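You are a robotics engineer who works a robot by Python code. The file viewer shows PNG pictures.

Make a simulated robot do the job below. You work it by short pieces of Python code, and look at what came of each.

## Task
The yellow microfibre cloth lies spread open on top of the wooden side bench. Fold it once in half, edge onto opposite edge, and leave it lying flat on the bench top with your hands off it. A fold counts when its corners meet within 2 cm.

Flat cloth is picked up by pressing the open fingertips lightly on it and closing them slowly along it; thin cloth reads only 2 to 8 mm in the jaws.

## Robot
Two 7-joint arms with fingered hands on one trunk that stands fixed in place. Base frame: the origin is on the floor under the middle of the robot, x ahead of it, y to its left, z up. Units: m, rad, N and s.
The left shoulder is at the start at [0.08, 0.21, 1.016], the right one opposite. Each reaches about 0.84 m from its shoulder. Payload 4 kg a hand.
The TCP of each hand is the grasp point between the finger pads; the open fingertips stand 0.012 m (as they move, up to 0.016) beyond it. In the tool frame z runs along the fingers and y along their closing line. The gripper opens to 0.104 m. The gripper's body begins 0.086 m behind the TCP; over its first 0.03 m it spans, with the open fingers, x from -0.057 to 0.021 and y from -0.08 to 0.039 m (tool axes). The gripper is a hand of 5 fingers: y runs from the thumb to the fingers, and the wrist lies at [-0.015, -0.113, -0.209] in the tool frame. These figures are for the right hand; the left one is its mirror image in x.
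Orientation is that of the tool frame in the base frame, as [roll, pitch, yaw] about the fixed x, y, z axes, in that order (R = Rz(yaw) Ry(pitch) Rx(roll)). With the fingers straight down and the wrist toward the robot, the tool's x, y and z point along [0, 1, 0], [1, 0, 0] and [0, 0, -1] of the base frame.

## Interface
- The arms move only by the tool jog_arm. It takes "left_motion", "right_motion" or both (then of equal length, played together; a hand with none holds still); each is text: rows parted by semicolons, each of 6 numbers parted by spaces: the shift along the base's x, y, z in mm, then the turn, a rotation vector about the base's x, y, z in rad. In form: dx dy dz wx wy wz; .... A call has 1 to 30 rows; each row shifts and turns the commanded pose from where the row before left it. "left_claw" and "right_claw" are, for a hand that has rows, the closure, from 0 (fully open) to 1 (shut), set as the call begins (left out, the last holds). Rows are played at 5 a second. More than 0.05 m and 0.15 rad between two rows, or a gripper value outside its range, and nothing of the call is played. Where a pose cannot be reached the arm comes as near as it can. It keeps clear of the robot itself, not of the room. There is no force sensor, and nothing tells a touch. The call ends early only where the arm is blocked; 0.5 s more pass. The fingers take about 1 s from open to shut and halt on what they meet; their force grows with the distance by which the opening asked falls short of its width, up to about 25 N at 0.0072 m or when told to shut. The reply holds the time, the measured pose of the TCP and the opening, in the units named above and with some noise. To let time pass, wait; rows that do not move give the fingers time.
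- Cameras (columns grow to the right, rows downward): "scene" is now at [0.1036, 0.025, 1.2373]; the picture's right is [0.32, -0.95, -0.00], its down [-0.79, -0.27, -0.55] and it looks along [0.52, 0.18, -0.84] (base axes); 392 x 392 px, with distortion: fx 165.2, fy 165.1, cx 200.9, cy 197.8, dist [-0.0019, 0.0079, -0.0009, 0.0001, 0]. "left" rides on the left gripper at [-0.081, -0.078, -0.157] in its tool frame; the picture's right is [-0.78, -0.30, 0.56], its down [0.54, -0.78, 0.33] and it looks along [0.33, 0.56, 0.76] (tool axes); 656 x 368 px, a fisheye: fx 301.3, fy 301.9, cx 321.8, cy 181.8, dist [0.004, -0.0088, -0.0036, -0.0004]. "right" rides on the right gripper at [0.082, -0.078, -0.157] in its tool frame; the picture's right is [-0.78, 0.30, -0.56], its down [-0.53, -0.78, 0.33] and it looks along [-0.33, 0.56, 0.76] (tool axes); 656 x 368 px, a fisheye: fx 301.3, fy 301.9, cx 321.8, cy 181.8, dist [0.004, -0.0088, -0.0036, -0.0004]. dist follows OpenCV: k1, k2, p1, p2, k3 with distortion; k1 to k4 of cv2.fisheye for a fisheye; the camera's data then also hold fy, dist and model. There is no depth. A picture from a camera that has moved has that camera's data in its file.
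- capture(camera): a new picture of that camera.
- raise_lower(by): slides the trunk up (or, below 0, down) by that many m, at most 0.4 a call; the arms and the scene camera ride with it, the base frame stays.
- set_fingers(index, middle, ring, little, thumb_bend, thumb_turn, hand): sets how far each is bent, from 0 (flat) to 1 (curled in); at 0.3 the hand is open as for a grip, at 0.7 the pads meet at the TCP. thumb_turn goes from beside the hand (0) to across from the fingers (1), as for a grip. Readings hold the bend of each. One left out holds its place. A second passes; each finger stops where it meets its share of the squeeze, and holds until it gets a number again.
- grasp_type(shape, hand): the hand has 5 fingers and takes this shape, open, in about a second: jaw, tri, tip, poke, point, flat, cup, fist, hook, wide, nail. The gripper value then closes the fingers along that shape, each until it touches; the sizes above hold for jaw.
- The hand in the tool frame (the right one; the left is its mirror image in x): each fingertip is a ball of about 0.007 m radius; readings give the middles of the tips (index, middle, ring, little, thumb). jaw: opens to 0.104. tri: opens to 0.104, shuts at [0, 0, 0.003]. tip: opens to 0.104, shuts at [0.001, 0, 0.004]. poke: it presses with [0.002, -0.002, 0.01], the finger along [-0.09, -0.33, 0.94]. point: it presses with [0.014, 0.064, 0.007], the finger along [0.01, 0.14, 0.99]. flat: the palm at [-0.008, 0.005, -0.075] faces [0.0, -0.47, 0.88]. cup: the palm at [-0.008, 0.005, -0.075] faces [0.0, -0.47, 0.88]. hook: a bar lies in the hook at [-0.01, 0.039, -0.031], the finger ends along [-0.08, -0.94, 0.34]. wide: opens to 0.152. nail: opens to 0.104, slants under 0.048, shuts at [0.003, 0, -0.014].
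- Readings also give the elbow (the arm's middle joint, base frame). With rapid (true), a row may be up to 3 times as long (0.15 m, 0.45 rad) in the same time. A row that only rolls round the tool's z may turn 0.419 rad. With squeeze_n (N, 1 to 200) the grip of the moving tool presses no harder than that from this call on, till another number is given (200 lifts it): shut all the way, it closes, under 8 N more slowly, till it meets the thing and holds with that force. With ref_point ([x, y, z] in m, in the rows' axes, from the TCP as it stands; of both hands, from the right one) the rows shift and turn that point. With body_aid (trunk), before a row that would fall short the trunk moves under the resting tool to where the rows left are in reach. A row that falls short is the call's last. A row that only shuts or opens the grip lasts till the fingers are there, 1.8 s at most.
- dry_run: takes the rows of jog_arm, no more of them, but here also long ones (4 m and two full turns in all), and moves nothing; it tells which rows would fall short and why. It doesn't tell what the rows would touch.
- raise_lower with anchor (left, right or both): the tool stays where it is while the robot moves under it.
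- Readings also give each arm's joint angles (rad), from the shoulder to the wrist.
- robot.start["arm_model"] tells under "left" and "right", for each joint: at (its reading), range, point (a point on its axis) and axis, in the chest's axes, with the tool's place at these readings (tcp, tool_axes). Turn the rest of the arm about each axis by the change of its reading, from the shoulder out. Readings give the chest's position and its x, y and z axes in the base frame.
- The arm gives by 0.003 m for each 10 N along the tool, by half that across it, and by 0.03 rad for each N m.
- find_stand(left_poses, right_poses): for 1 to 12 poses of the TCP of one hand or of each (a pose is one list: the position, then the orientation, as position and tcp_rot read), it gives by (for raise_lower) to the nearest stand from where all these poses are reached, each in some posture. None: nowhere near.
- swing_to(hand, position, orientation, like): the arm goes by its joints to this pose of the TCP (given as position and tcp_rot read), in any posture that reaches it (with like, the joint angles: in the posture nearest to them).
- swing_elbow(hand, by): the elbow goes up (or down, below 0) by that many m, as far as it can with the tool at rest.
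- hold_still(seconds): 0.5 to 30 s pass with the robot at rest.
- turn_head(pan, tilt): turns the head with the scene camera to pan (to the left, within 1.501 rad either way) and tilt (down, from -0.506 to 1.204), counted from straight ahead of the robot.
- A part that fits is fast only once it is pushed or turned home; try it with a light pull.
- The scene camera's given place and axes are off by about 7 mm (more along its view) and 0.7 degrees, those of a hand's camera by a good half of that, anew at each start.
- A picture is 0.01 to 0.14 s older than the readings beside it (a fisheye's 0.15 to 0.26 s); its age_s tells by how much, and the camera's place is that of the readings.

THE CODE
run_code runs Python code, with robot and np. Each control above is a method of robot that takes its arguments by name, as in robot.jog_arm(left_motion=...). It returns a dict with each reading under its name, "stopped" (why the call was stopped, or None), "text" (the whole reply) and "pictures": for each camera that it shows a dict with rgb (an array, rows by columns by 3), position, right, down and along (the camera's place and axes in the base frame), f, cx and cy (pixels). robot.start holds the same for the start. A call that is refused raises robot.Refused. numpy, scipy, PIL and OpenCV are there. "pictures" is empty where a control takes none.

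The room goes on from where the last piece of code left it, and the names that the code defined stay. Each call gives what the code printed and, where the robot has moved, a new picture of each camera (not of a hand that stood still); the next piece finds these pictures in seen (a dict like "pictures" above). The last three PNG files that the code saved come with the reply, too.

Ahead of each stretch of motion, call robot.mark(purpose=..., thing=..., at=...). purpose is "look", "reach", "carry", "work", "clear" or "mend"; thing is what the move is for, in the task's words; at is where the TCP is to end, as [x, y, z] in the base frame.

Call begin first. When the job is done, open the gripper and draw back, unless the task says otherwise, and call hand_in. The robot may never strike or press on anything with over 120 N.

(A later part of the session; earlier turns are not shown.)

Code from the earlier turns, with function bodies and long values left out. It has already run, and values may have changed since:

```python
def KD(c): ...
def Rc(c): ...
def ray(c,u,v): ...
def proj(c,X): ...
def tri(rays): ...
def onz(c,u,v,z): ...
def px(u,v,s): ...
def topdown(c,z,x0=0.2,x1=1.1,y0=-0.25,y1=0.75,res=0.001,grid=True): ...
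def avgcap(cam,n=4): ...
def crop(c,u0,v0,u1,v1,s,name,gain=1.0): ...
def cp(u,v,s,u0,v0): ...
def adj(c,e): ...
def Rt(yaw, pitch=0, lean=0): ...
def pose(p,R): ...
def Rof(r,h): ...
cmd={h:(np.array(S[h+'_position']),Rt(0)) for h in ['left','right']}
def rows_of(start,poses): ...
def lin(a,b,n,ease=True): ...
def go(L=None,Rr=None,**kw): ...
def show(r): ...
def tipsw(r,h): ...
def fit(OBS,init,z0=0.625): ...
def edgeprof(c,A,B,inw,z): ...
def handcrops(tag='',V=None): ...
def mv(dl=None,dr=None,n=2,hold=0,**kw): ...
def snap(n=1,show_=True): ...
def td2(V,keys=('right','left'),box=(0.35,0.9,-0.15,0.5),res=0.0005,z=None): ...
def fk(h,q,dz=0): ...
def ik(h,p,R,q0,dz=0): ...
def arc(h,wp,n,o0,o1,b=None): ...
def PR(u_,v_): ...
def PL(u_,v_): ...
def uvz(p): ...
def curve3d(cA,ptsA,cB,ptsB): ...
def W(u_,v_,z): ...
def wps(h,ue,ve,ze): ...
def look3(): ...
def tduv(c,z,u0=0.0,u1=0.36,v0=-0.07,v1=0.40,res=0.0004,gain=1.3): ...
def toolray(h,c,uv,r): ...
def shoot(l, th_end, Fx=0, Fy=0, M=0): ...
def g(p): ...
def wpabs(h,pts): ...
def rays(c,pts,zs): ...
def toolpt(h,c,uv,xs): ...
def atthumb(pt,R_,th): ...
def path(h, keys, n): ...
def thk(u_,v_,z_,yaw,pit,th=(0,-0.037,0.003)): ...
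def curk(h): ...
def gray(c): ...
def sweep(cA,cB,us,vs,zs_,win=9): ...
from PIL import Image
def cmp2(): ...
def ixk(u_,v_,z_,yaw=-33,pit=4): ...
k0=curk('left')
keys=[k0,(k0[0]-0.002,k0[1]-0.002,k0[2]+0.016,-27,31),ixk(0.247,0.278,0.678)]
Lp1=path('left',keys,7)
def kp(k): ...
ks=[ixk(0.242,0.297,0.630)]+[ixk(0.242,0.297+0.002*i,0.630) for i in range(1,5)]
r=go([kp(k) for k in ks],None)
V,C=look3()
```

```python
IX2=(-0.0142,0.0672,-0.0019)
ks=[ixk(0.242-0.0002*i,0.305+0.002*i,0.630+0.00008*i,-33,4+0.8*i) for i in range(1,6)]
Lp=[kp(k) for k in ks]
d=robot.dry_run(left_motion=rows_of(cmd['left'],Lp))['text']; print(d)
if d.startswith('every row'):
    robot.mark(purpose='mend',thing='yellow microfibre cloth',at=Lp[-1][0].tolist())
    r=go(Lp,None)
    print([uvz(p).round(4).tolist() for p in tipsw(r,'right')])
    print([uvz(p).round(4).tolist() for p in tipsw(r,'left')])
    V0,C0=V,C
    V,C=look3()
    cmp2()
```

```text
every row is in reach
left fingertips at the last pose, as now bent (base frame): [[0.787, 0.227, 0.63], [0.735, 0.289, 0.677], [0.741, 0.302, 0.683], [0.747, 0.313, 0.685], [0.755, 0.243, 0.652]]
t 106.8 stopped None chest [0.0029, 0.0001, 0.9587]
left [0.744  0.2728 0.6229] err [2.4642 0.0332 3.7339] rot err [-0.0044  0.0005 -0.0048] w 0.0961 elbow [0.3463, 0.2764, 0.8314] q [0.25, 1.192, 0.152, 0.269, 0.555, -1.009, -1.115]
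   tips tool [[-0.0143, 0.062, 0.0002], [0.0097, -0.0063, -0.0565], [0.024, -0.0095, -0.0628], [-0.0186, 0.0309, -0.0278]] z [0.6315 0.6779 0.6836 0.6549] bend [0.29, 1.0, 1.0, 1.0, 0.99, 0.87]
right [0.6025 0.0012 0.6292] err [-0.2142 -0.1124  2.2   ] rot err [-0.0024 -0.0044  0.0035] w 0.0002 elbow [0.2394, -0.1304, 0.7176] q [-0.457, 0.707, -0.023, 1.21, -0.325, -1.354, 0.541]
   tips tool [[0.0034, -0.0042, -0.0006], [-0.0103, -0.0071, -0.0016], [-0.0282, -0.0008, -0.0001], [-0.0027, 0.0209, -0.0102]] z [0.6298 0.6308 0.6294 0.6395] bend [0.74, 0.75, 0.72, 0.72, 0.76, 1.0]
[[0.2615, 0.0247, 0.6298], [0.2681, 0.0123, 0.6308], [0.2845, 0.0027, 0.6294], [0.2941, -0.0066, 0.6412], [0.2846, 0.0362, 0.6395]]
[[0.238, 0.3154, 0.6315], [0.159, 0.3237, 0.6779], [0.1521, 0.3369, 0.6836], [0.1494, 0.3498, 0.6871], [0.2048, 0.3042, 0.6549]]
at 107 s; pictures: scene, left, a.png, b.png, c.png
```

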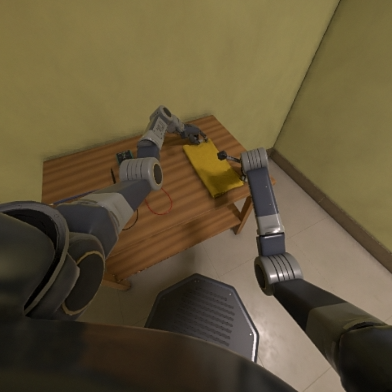

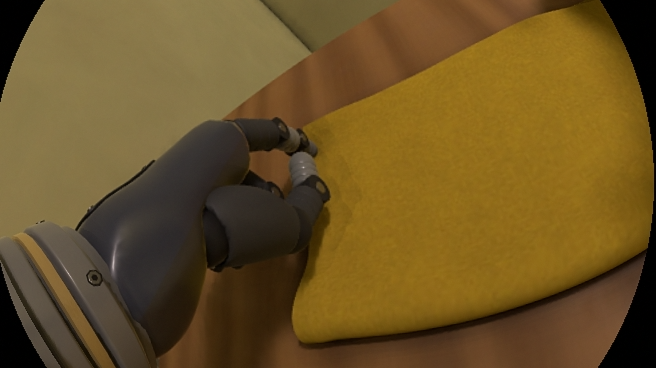

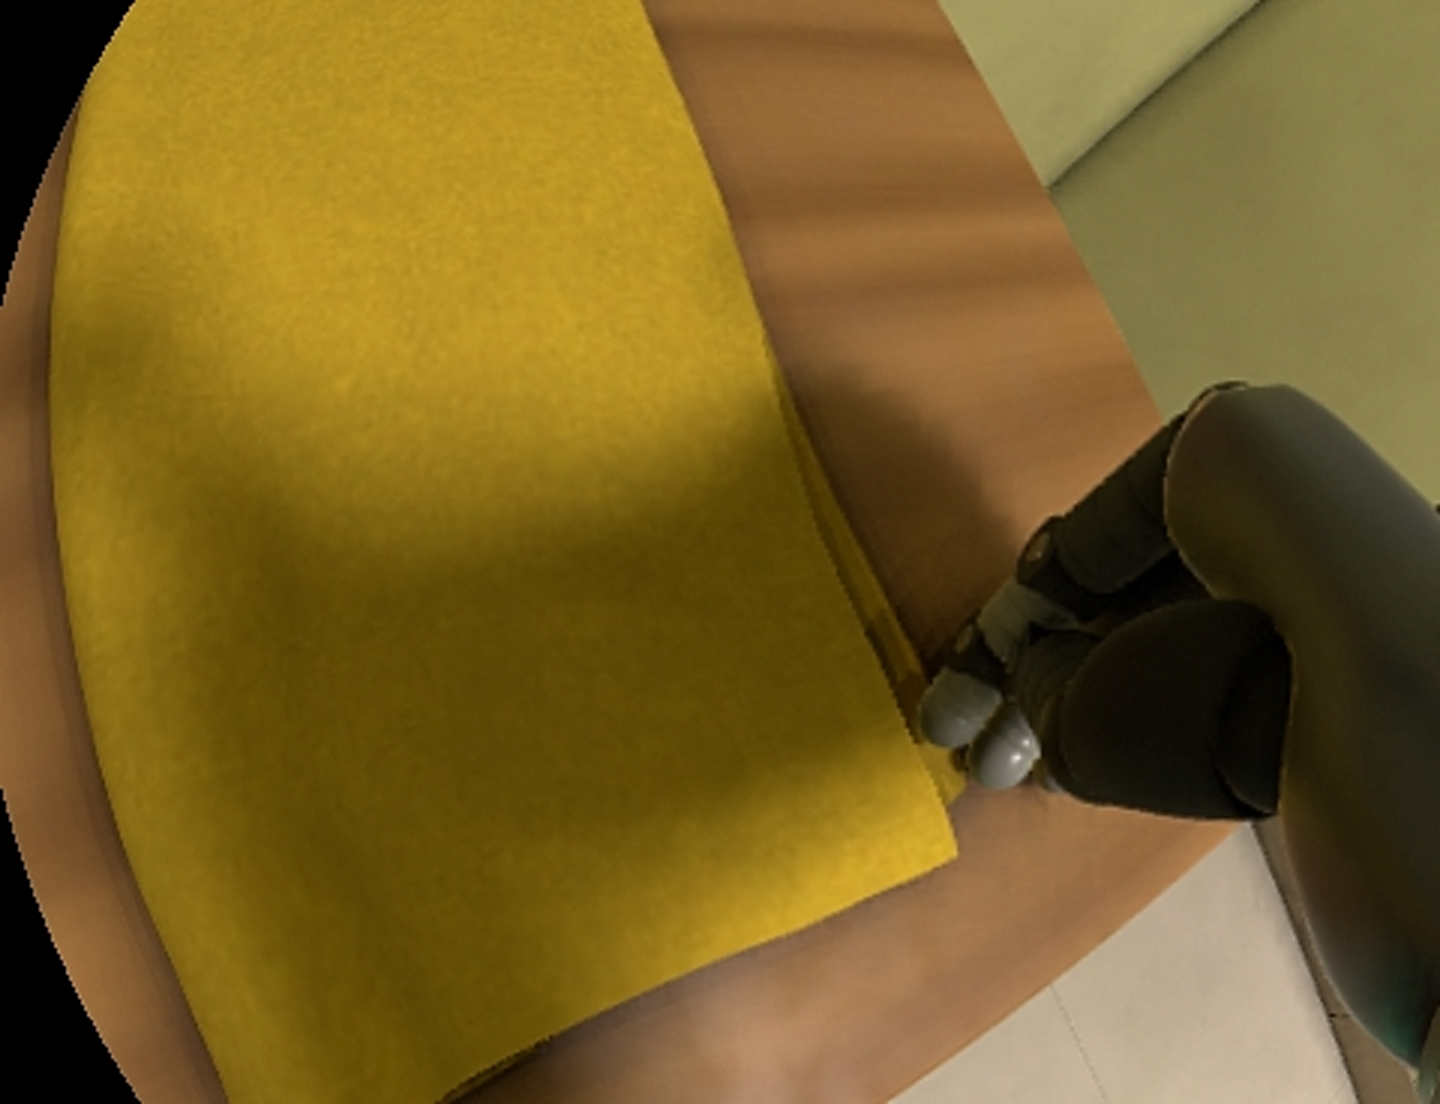

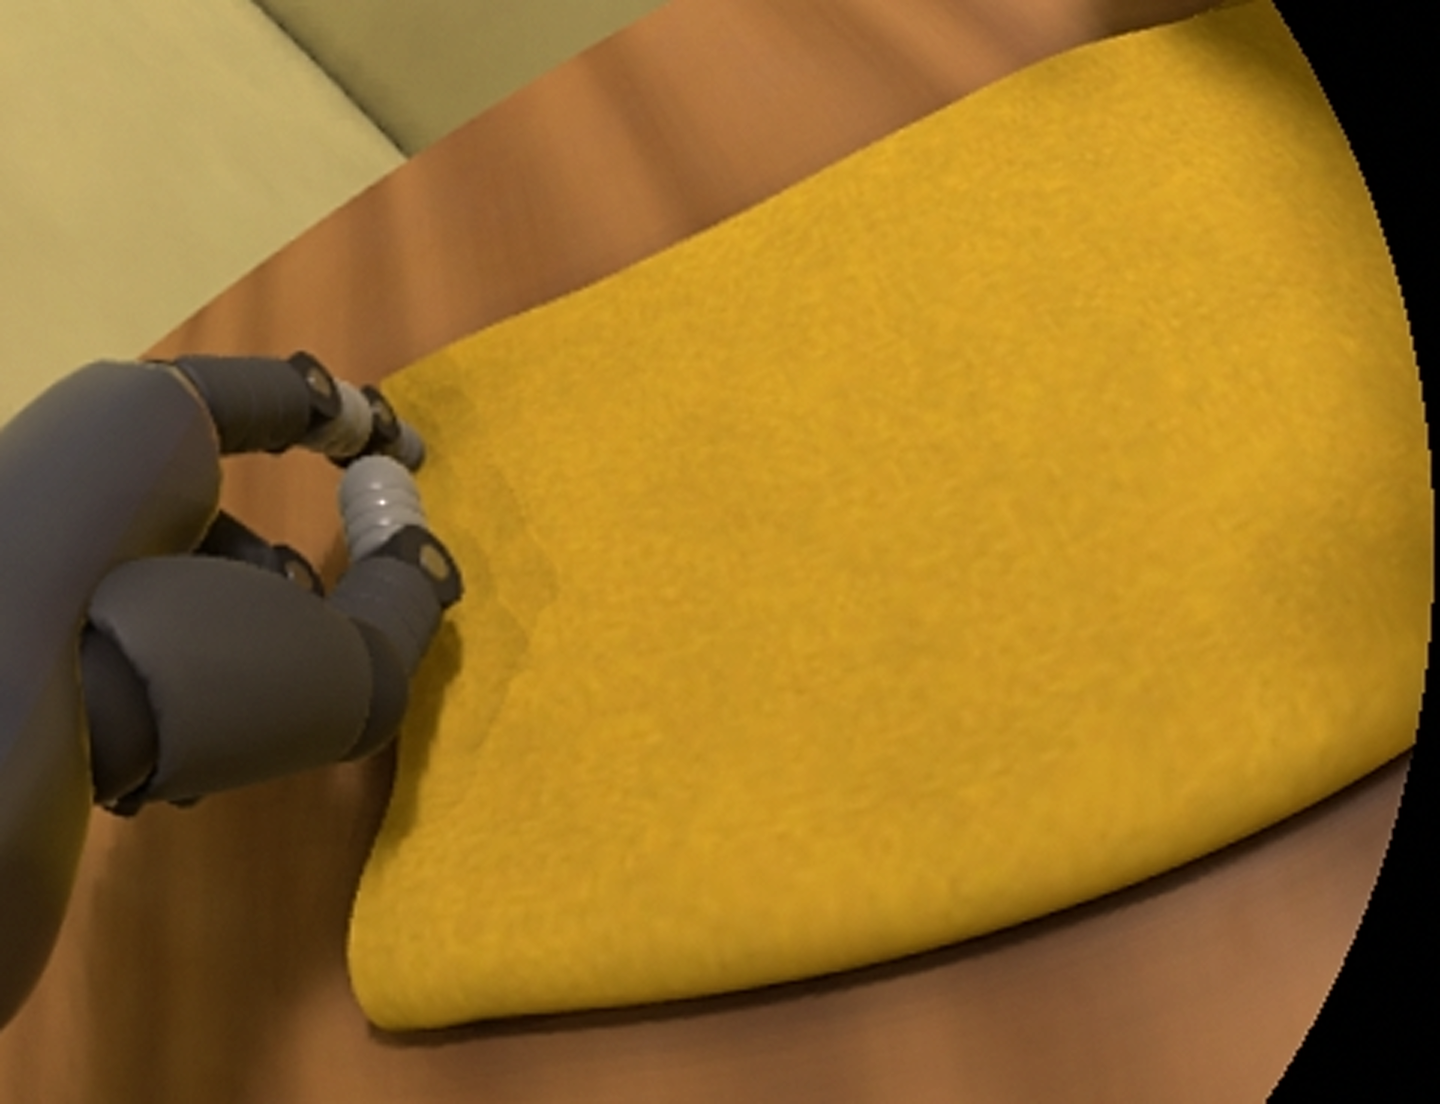

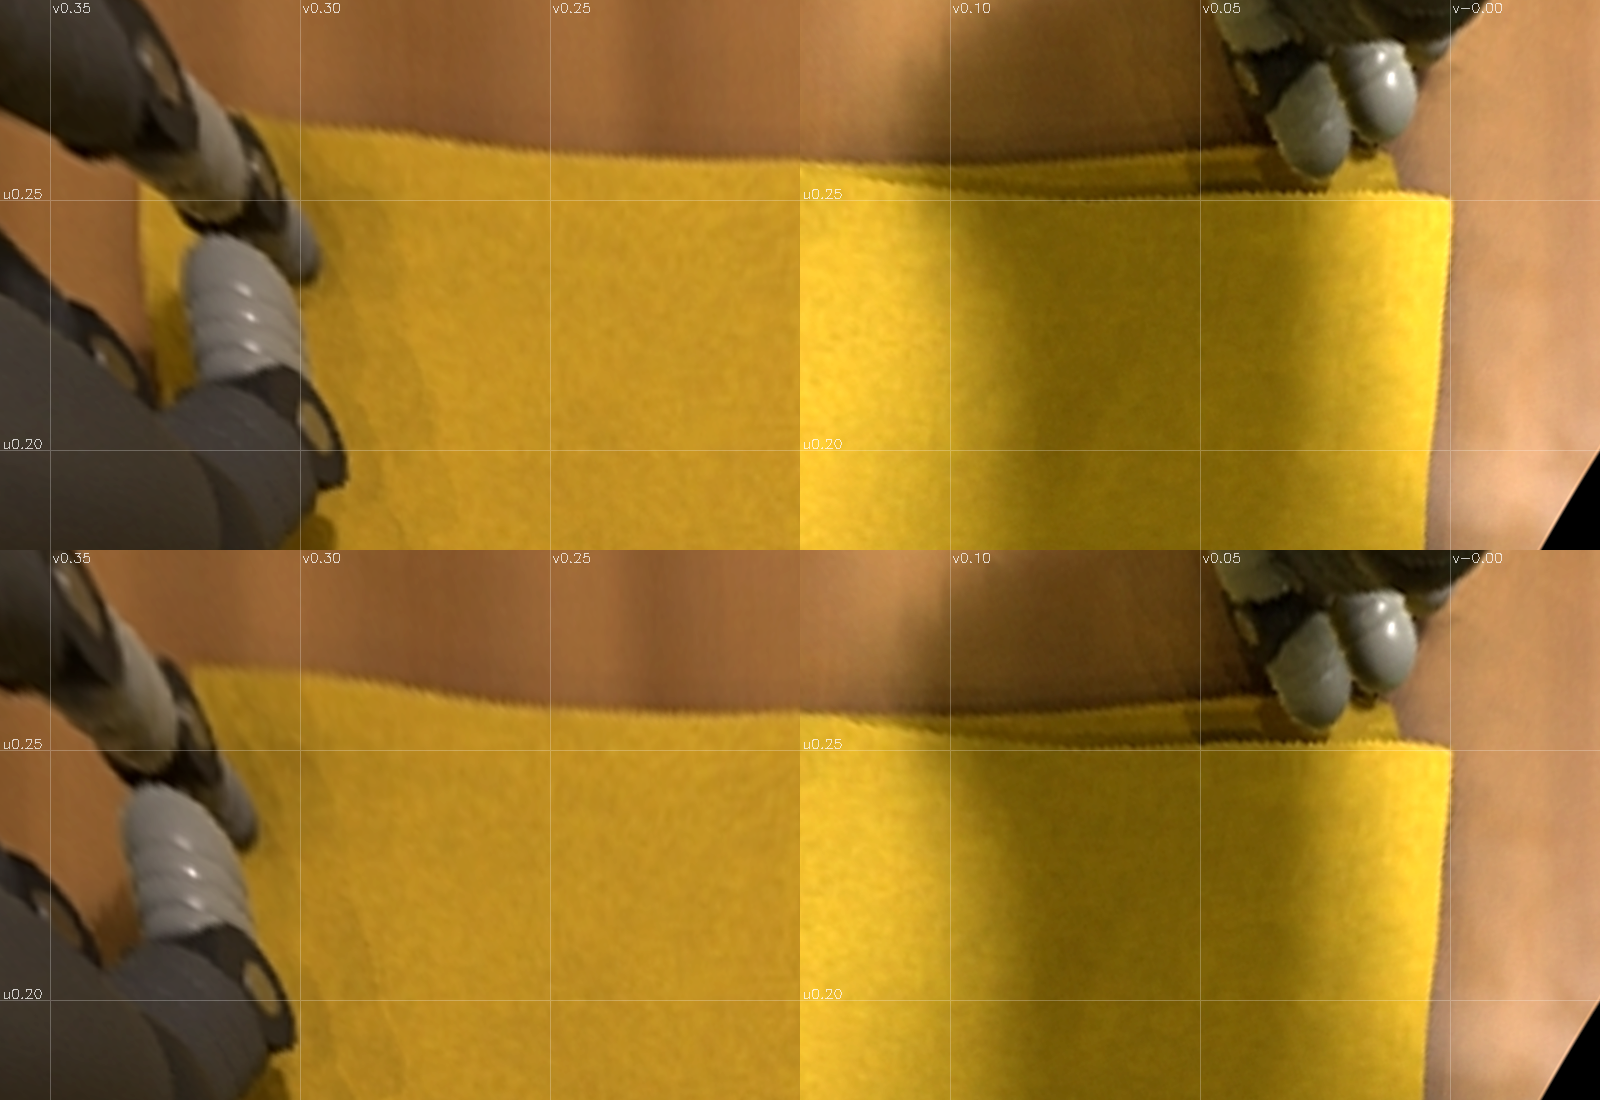

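```python
robot.mark(purpose='mend',thing='yellow microfibre cloth',at=W(0.278,0.024,0.648).tolist())
k0=curk('left')
Lp=[kp((k0[0],k0[1]-0.0005,k0[2]+0.006,-33,8)),kp((k0[0]-0.001,k0[1]-0.002,k0[2]+0.016,-33,8))]
Lp+=path('left',[(k0[0]-0.001,k0[1]-0.002,k0[2]+0.016,-33,8),(0.165,0.308,0.685,-33,8),(0.13,0.305,0.745,-33,8)],6)
R_=cmd['right'][1]
P=[W(0.267,0.025,0.627),W(0.2655,0.024,0.627),W(0.264,0.023,0.627),W(0.263,0.022,0.627),W(0.263,0.022,0.633),W(0.265,0.022,0.641),W(0.272,0.023,0.646),W(0.278,0.024,0.648)]
r=go(Lp,[(p,R_) for p in P])
V0,C0=V,C
V,C=look3()
a=tduv(C['left'],0.628,u0=0.05,u1=0.33,res=0.00035)
b=tduv(C['right'],0.628,u0=0.05,u1=0.33,res=0.00035,gain=1.7)
Image.fromarray(np.vstack([a,b])).save('c.png')
```

```text
t 108.9 stopped None chest [0.0038, 0.0001, 0.9587]
left [0.7034 0.2957 0.7455] err [-0.4304 -0.476   0.5   ] rot err [0.0016 0.0025 0.0022] w 0.0961 elbow [0.3332, 0.2831, 0.8179] q [0.283, 1.145, 0.12, 0.784, 0.503, -1.428, -0.881]
   tips tool [[-0.0141, 0.0635, -0.0003], [0.0097, -0.0063, -0.0565], [0.024, -0.0095, -0.0628], [-0.0186, 0.0309, -0.0278]] z [0.7544 0.8006 0.8064 0.7772] bend [0.29, 1.0, 1.0, 1.0, 0.99, 0.87]
right [ 0.6097 -0.0075  0.6486] err [-0.0852 -0.3271  0.6   ] rot err [-0.0033 -0.0033  0.0025] w 0.0002 elbow [0.2502, -0.1302, 0.7266] q [-0.438, 0.744, -0.014, 1.225, -0.311, -1.396, 0.497]
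   tips tool [[0.0034, -0.0042, -0.0006], [-0.0103, -0.0071, -0.0016], [-0.0278, 0.0024, 0.0008], [-0.0027, 0.0209, -0.0102]] z [0.6492 0.6502 0.6479 0.6589] bend [0.74, 0.75, 0.71, 0.71, 0.76, 1.0]
at 109 s; pictures: scene, right, left, a.png, b.png, c.png
```

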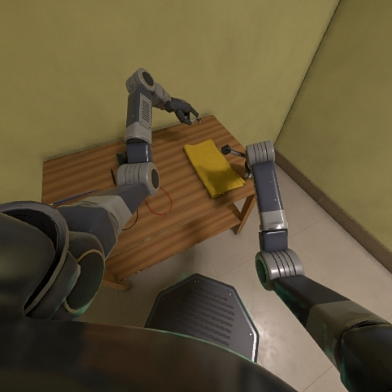

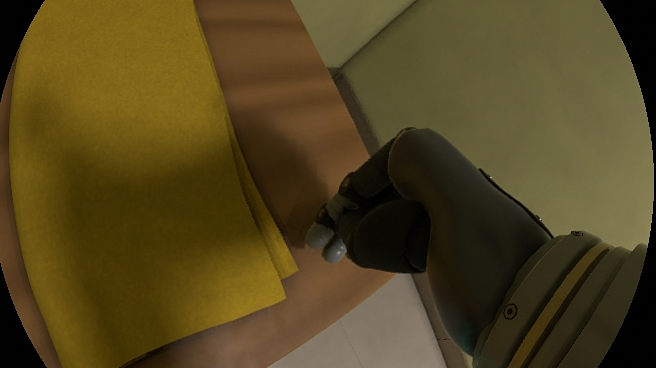

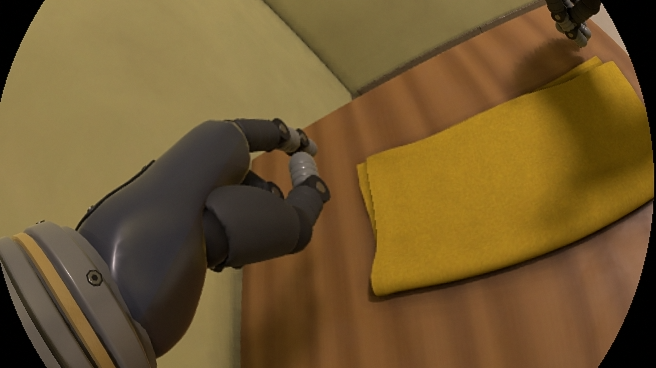

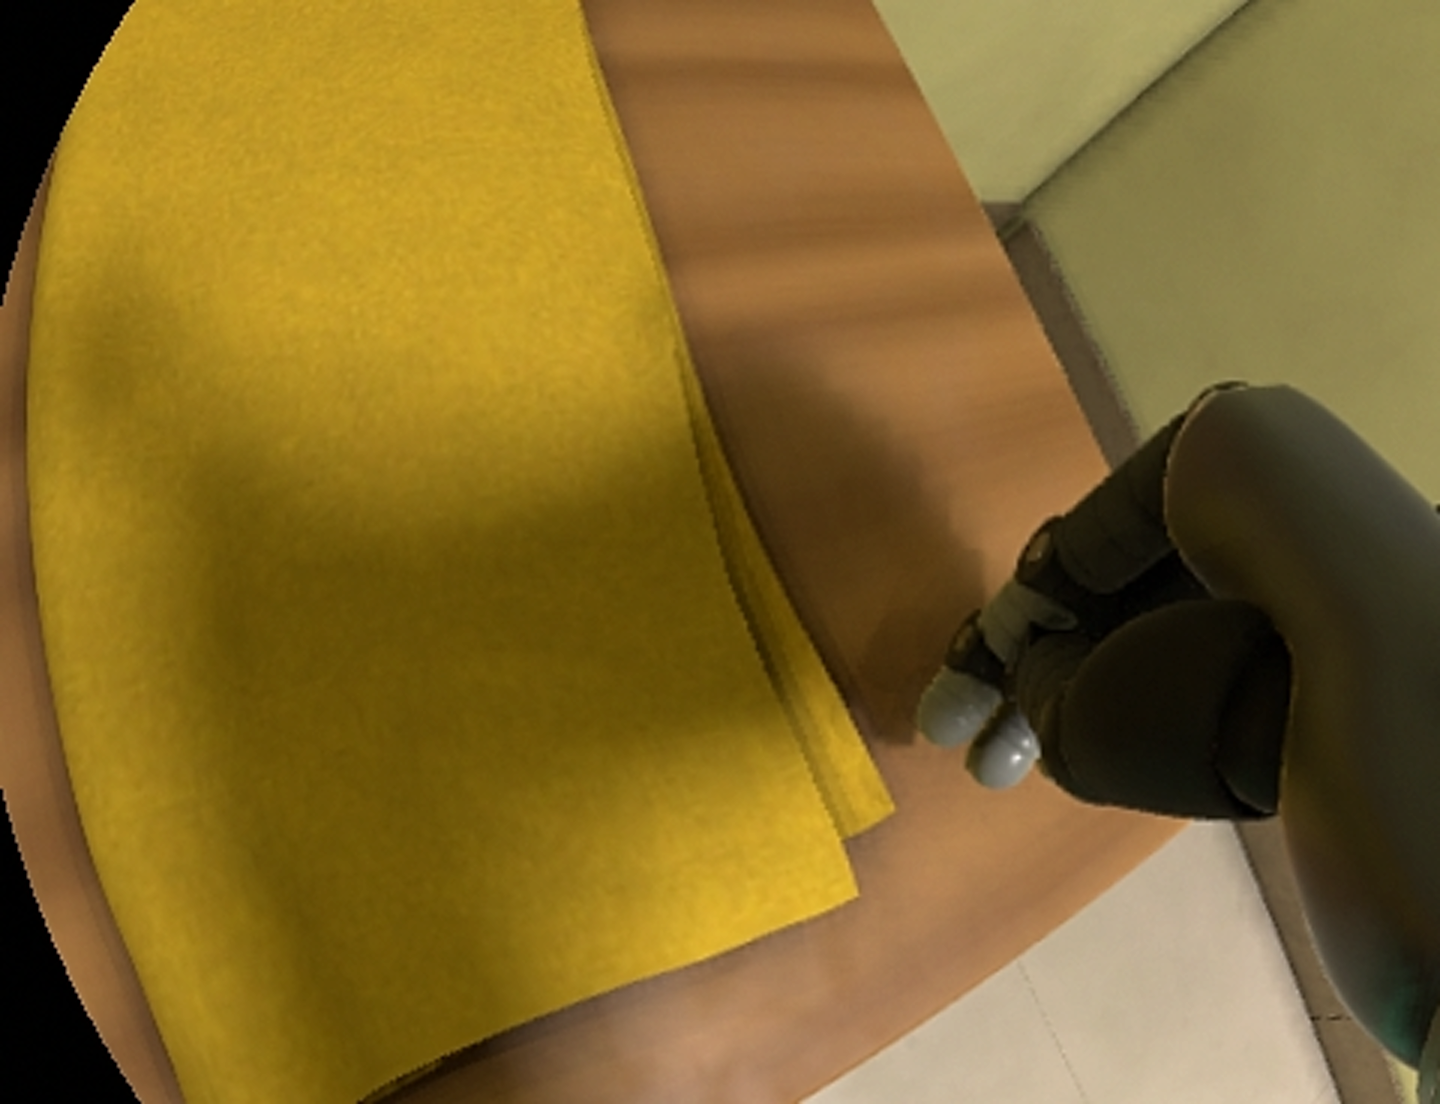

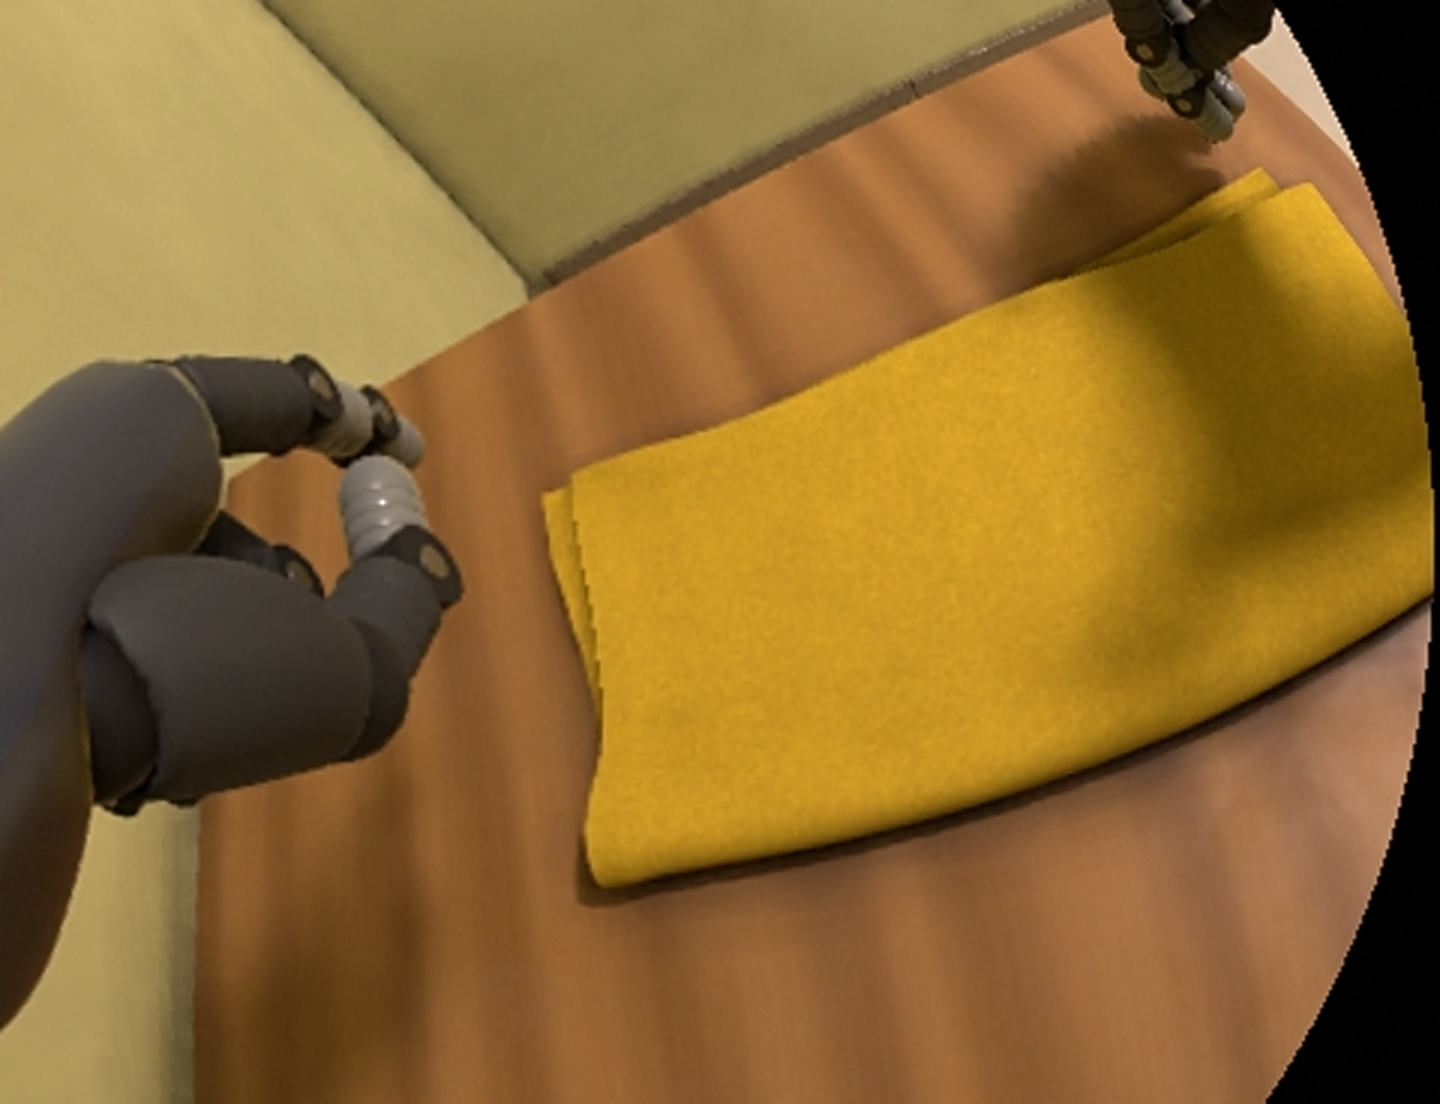

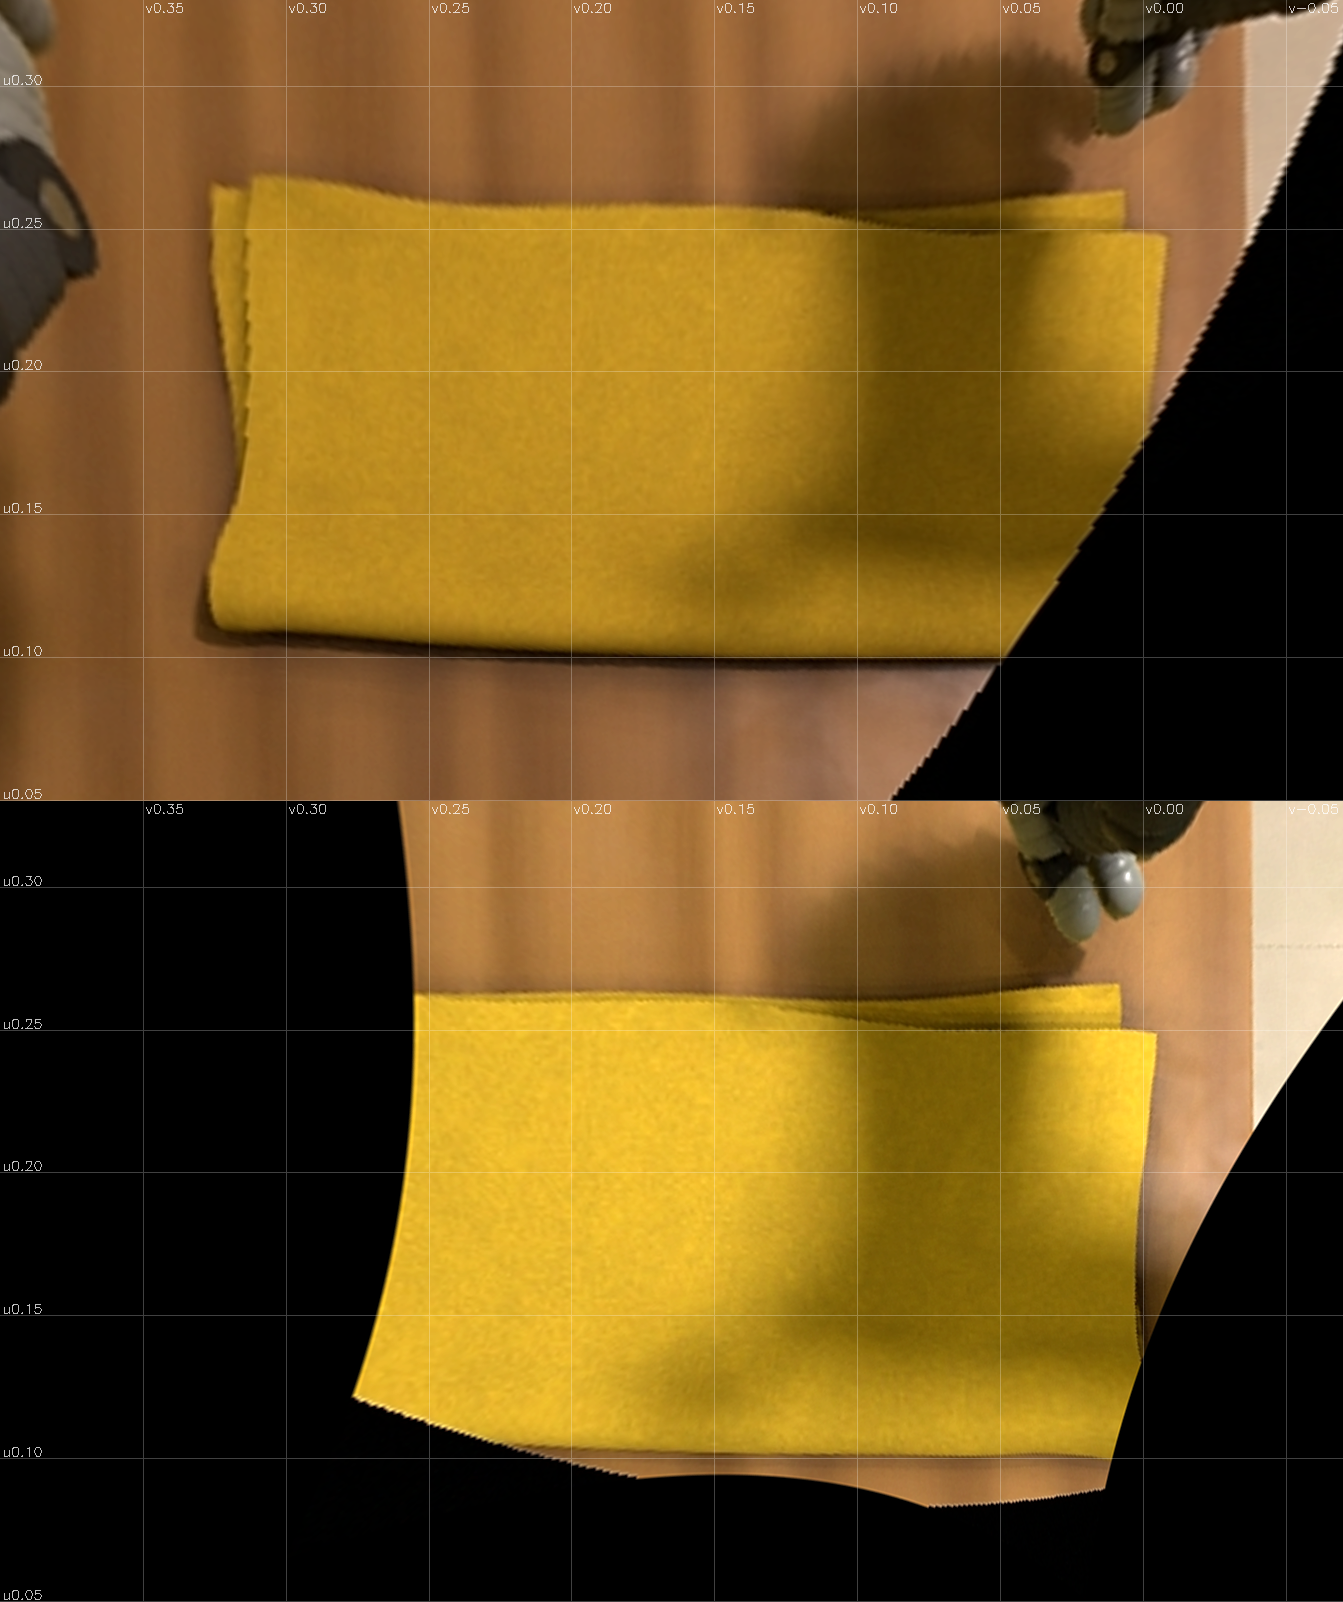

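```python
IXR=(0.0142,0.063,0.0)
def irk(u_,v_,z_,yaw=-5,pit=3): return thk(u_,v_,z_,yaw,pit,th=IXR)
robot.mark(purpose='mend',thing='yellow microfibre cloth',at=kp(irk(0.238,0.001,0.640))[0].tolist())
r=robot.grasp_type(shape='point',hand='right')
k0=curk('right')
keys=[k0,irk(0.262,0.018,0.653,-5,2),irk(0.238,0.001,0.641)]
print(np.round(keys,3))
r=go(None,path('right',keys,7))
print([uvz(p).round(4).tolist() for p in tipsw(r,'right')])
V0,C0=V,C
V,C=look3()
def nearv(CC,z=0.628):
    return np.hstack([tduv(CC['left'],z,u0=0.17,u1=0.30,v0=-0.04,v1=0.10,res=0.0002,gain=1.4),tduv(CC['right'],z,u0=0.17,u1=0.30,v0=-0.04,v1=0.10,res=0.0002,gain=1.7)])
Image.fromarray(np.vstack([nearv(C0),nearv(C)])).save('c.png')
```

```text
[[ 0.278  0.024  0.648 -5.     0.   ]
 [ 0.223 -0.033  0.651 -5.     2.   ]
 [ 0.199 -0.05   0.638 -5.     3.   ]]
t 112.4 stopped None chest [0.0034, 0.0001, 0.9587]
left [0.7034 0.2954 0.7453] err [-0.4304 -0.776   0.3   ] rot err [-0.      0.0036 -0.0018] w 0.0961 elbow [0.3353, 0.28, 0.8171] q [0.283, 1.145, 0.12, 0.778, 0.503, -1.426, -0.883]
   tips tool [[-0.0141, 0.0635, -0.0003], [0.0097, -0.0063, -0.0565], [0.024, -0.0095, -0.0628], [-0.0186, 0.0309, -0.0278]] z [0.7543 0.8004 0.8062 0.7771] bend [0.29, 1.0, 1.0, 1.0, 0.99, 0.87]
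right [ 0.5027 -0.0038  0.6389] err [1.3744 0.0147 1.1972] rot err [-0.0001 -0.0012  0.0015] w 0.0002 elbow [0.169, -0.1599, 0.6786] q [-0.543, 0.426, -0.075, 1.66, -0.4, -1.52, 0.607]
   tips tool [[0.0144, 0.0628, -0.0001], [-0.0103, -0.0065, -0.0571], [-0.0248, -0.0096, -0.0621], [0.0169, 0.0315, -0.0273]] z [0.6424 0.6956 0.7004 0.6678] bend [0.28, 1.0, 1.0, 1.0, 0.99, 0.87]
[[0.2386, 0.0021, 0.6424], [0.1992, -0.0634, 0.6956], [0.206, -0.0766, 0.7004], [0.2133, -0.0865, 0.7053], [0.212, -0.0171, 0.6678]]
at 112 s; pictures: scene, right, a.png, b.png, c.png
```

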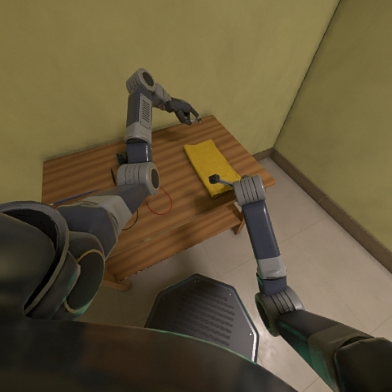

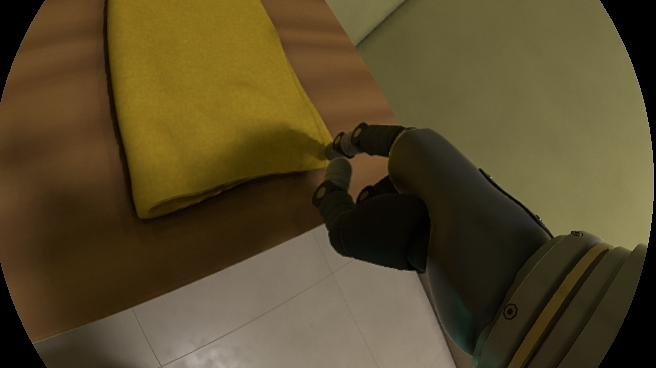

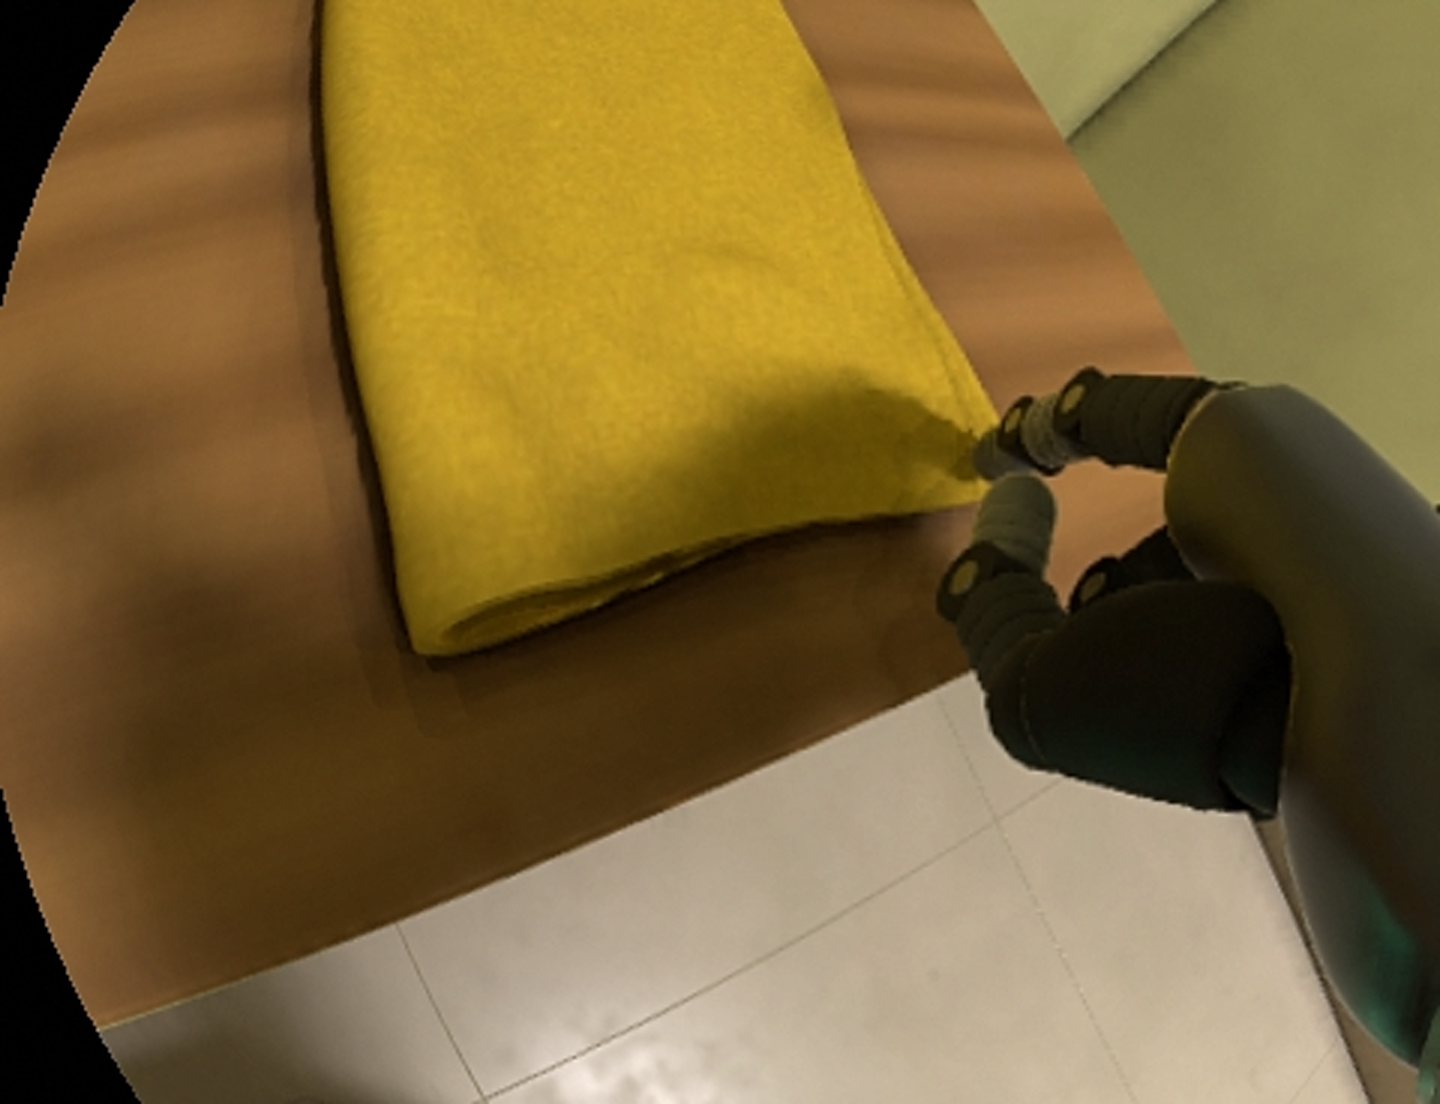

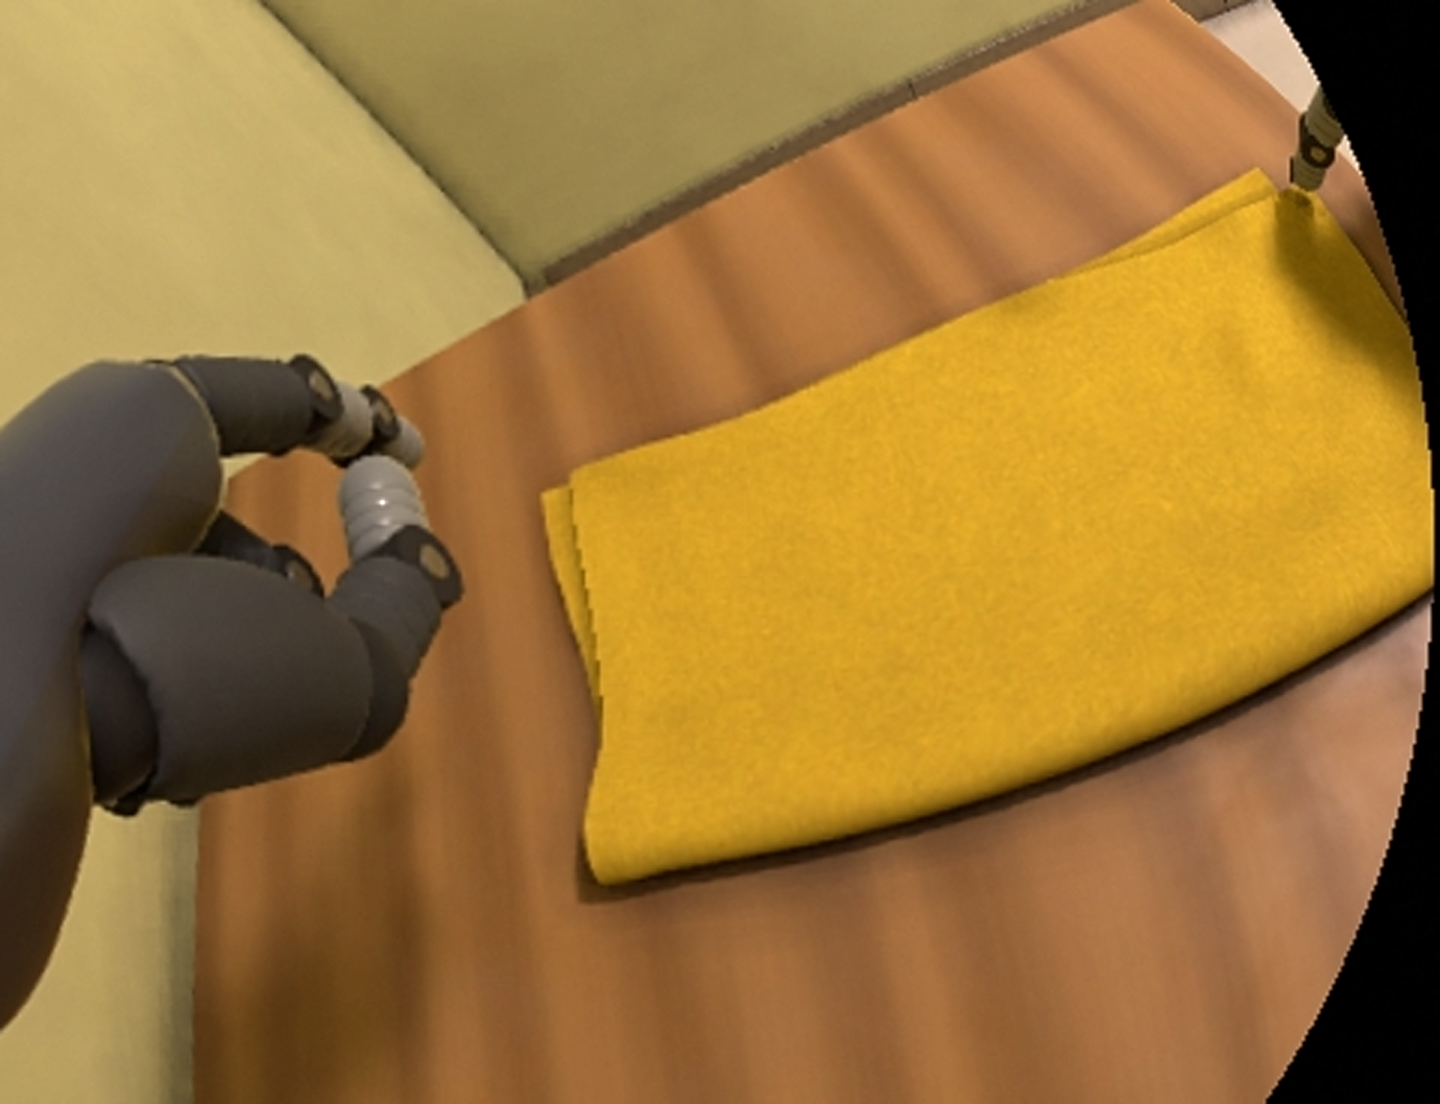

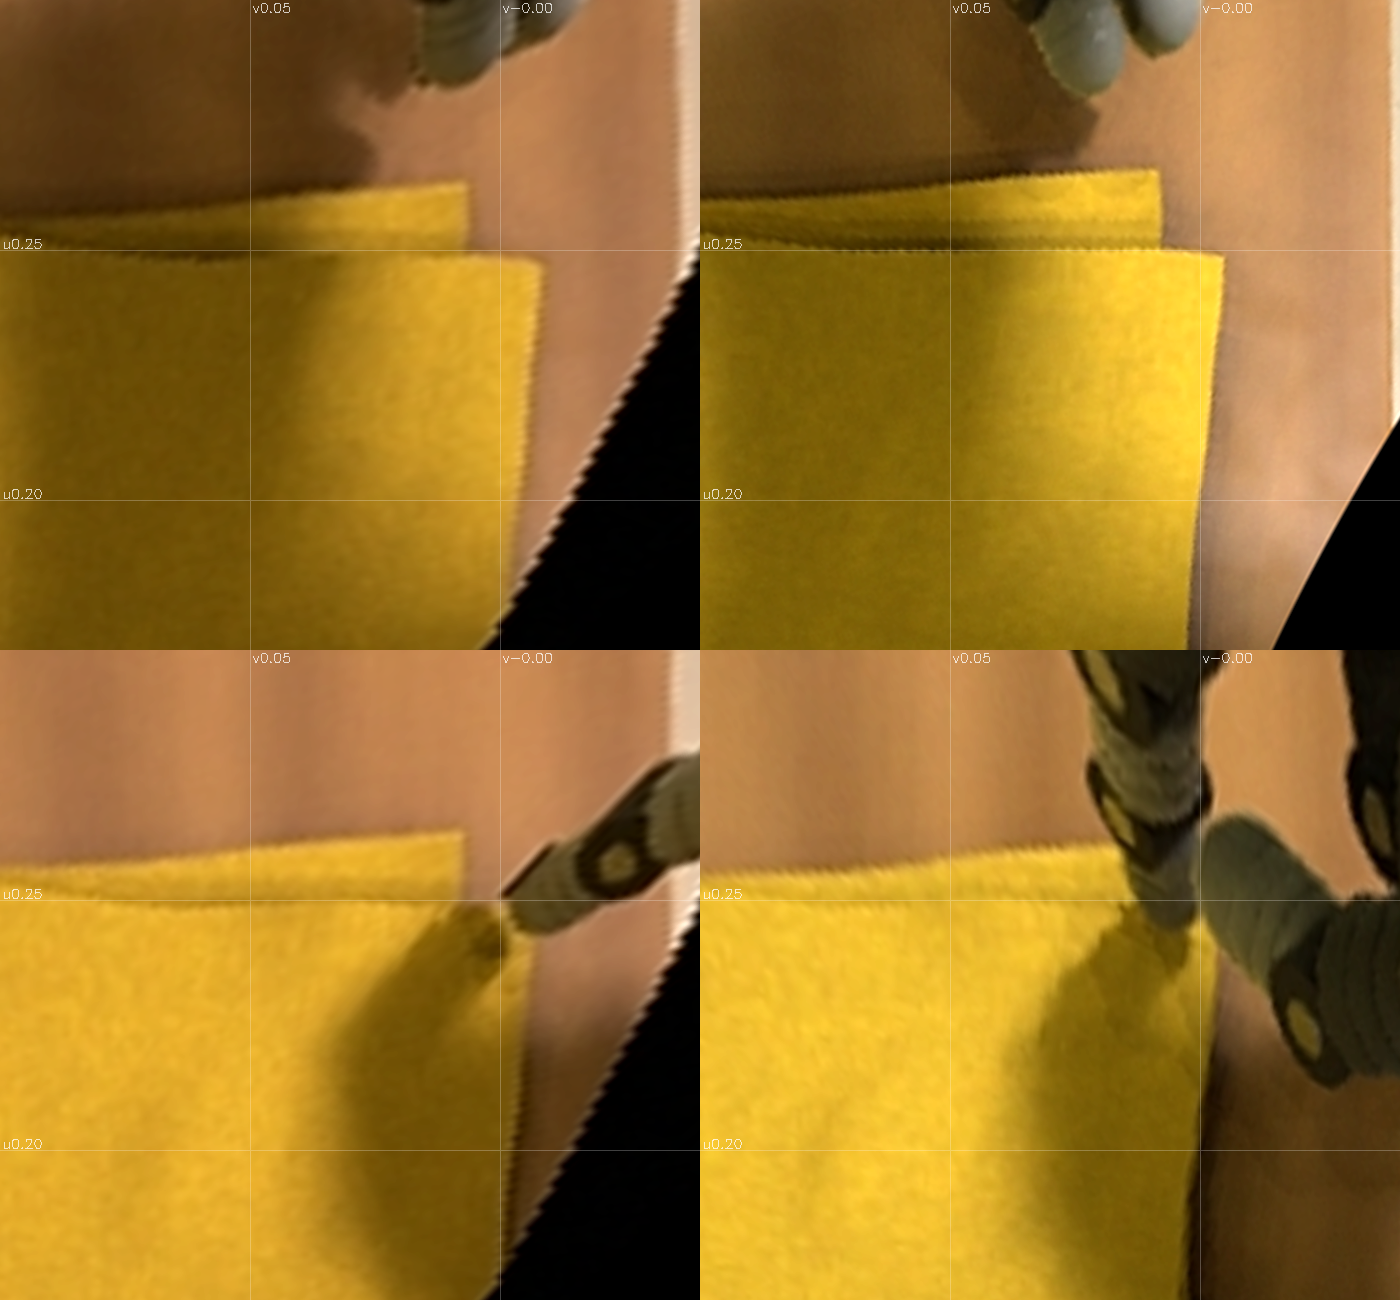

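```python
robot.mark(purpose='mend',thing='yellow microfibre cloth',at=kp(irk(0.250,0.001,0.6275))[0].tolist())
ks=[irk(0.238,0.0003,0.635),irk(0.238,0.0,0.630),irk(0.238,0.0,0.6275)]+[irk(0.238+0.003*i,0.0002*i,0.6275) for i in range(1,5)]
r=go(None,[kp(k) for k in ks])
print([uvz(p).round(4).tolist() for p in tipsw(r,'right')])
V0,C0=V,C
V,C=look3()
Image.fromarray(np.vstack([nearv(C0),nearv(C)])).save('c.png')
```

```text
t 114.0 stopped None chest [0.0025, 0.0009, 0.9594]
left [0.7034 0.2954 0.7452] err [-0.4304 -0.776   0.2   ] rot err [-0.      0.0036 -0.0018] w 0.0961 elbow [0.3353, 0.28, 0.8171] q [0.283, 1.147, 0.12, 0.778, 0.503, -1.426, -0.883]
   tips tool [[-0.0141, 0.0635, -0.0003], [0.0097, -0.0063, -0.0565], [0.024, -0.0095, -0.0628], [-0.0186, 0.0309, -0.0278]] z [0.7542 0.8003 0.8061 0.777 ] bend [0.29, 1.0, 1.0, 1.0, 0.99, 0.87]
right [ 0.51   -0.0137  0.6248] err [ 0.3305 -1.2586  0.5972] rot err [ 0.0015 -0.0054  0.0045] w 0.0002 elbow [0.1664, -0.1623, 0.675] q [-0.517, 0.403, -0.065, 1.637, -0.387, -1.461, 0.595]
   tips tool [[0.0144, 0.0628, -0.0001], [-0.0103, -0.0065, -0.0571], [-0.0248, -0.0096, -0.0621], [0.0169, 0.0315, -0.0273]] z [0.6285 0.6814 0.6862 0.6539] bend [0.29, 1.0, 1.0, 1.0, 0.99, 0.87]
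[[0.2506, 0.0003, 0.6285], [0.2113, -0.0654, 0.6814], [0.2181, -0.0787, 0.6862], [0.2255, -0.0886, 0.691], [0.224, -0.019, 0.6539]]
at 114 s; pictures: scene, right, a.png, b.png, c.png
```

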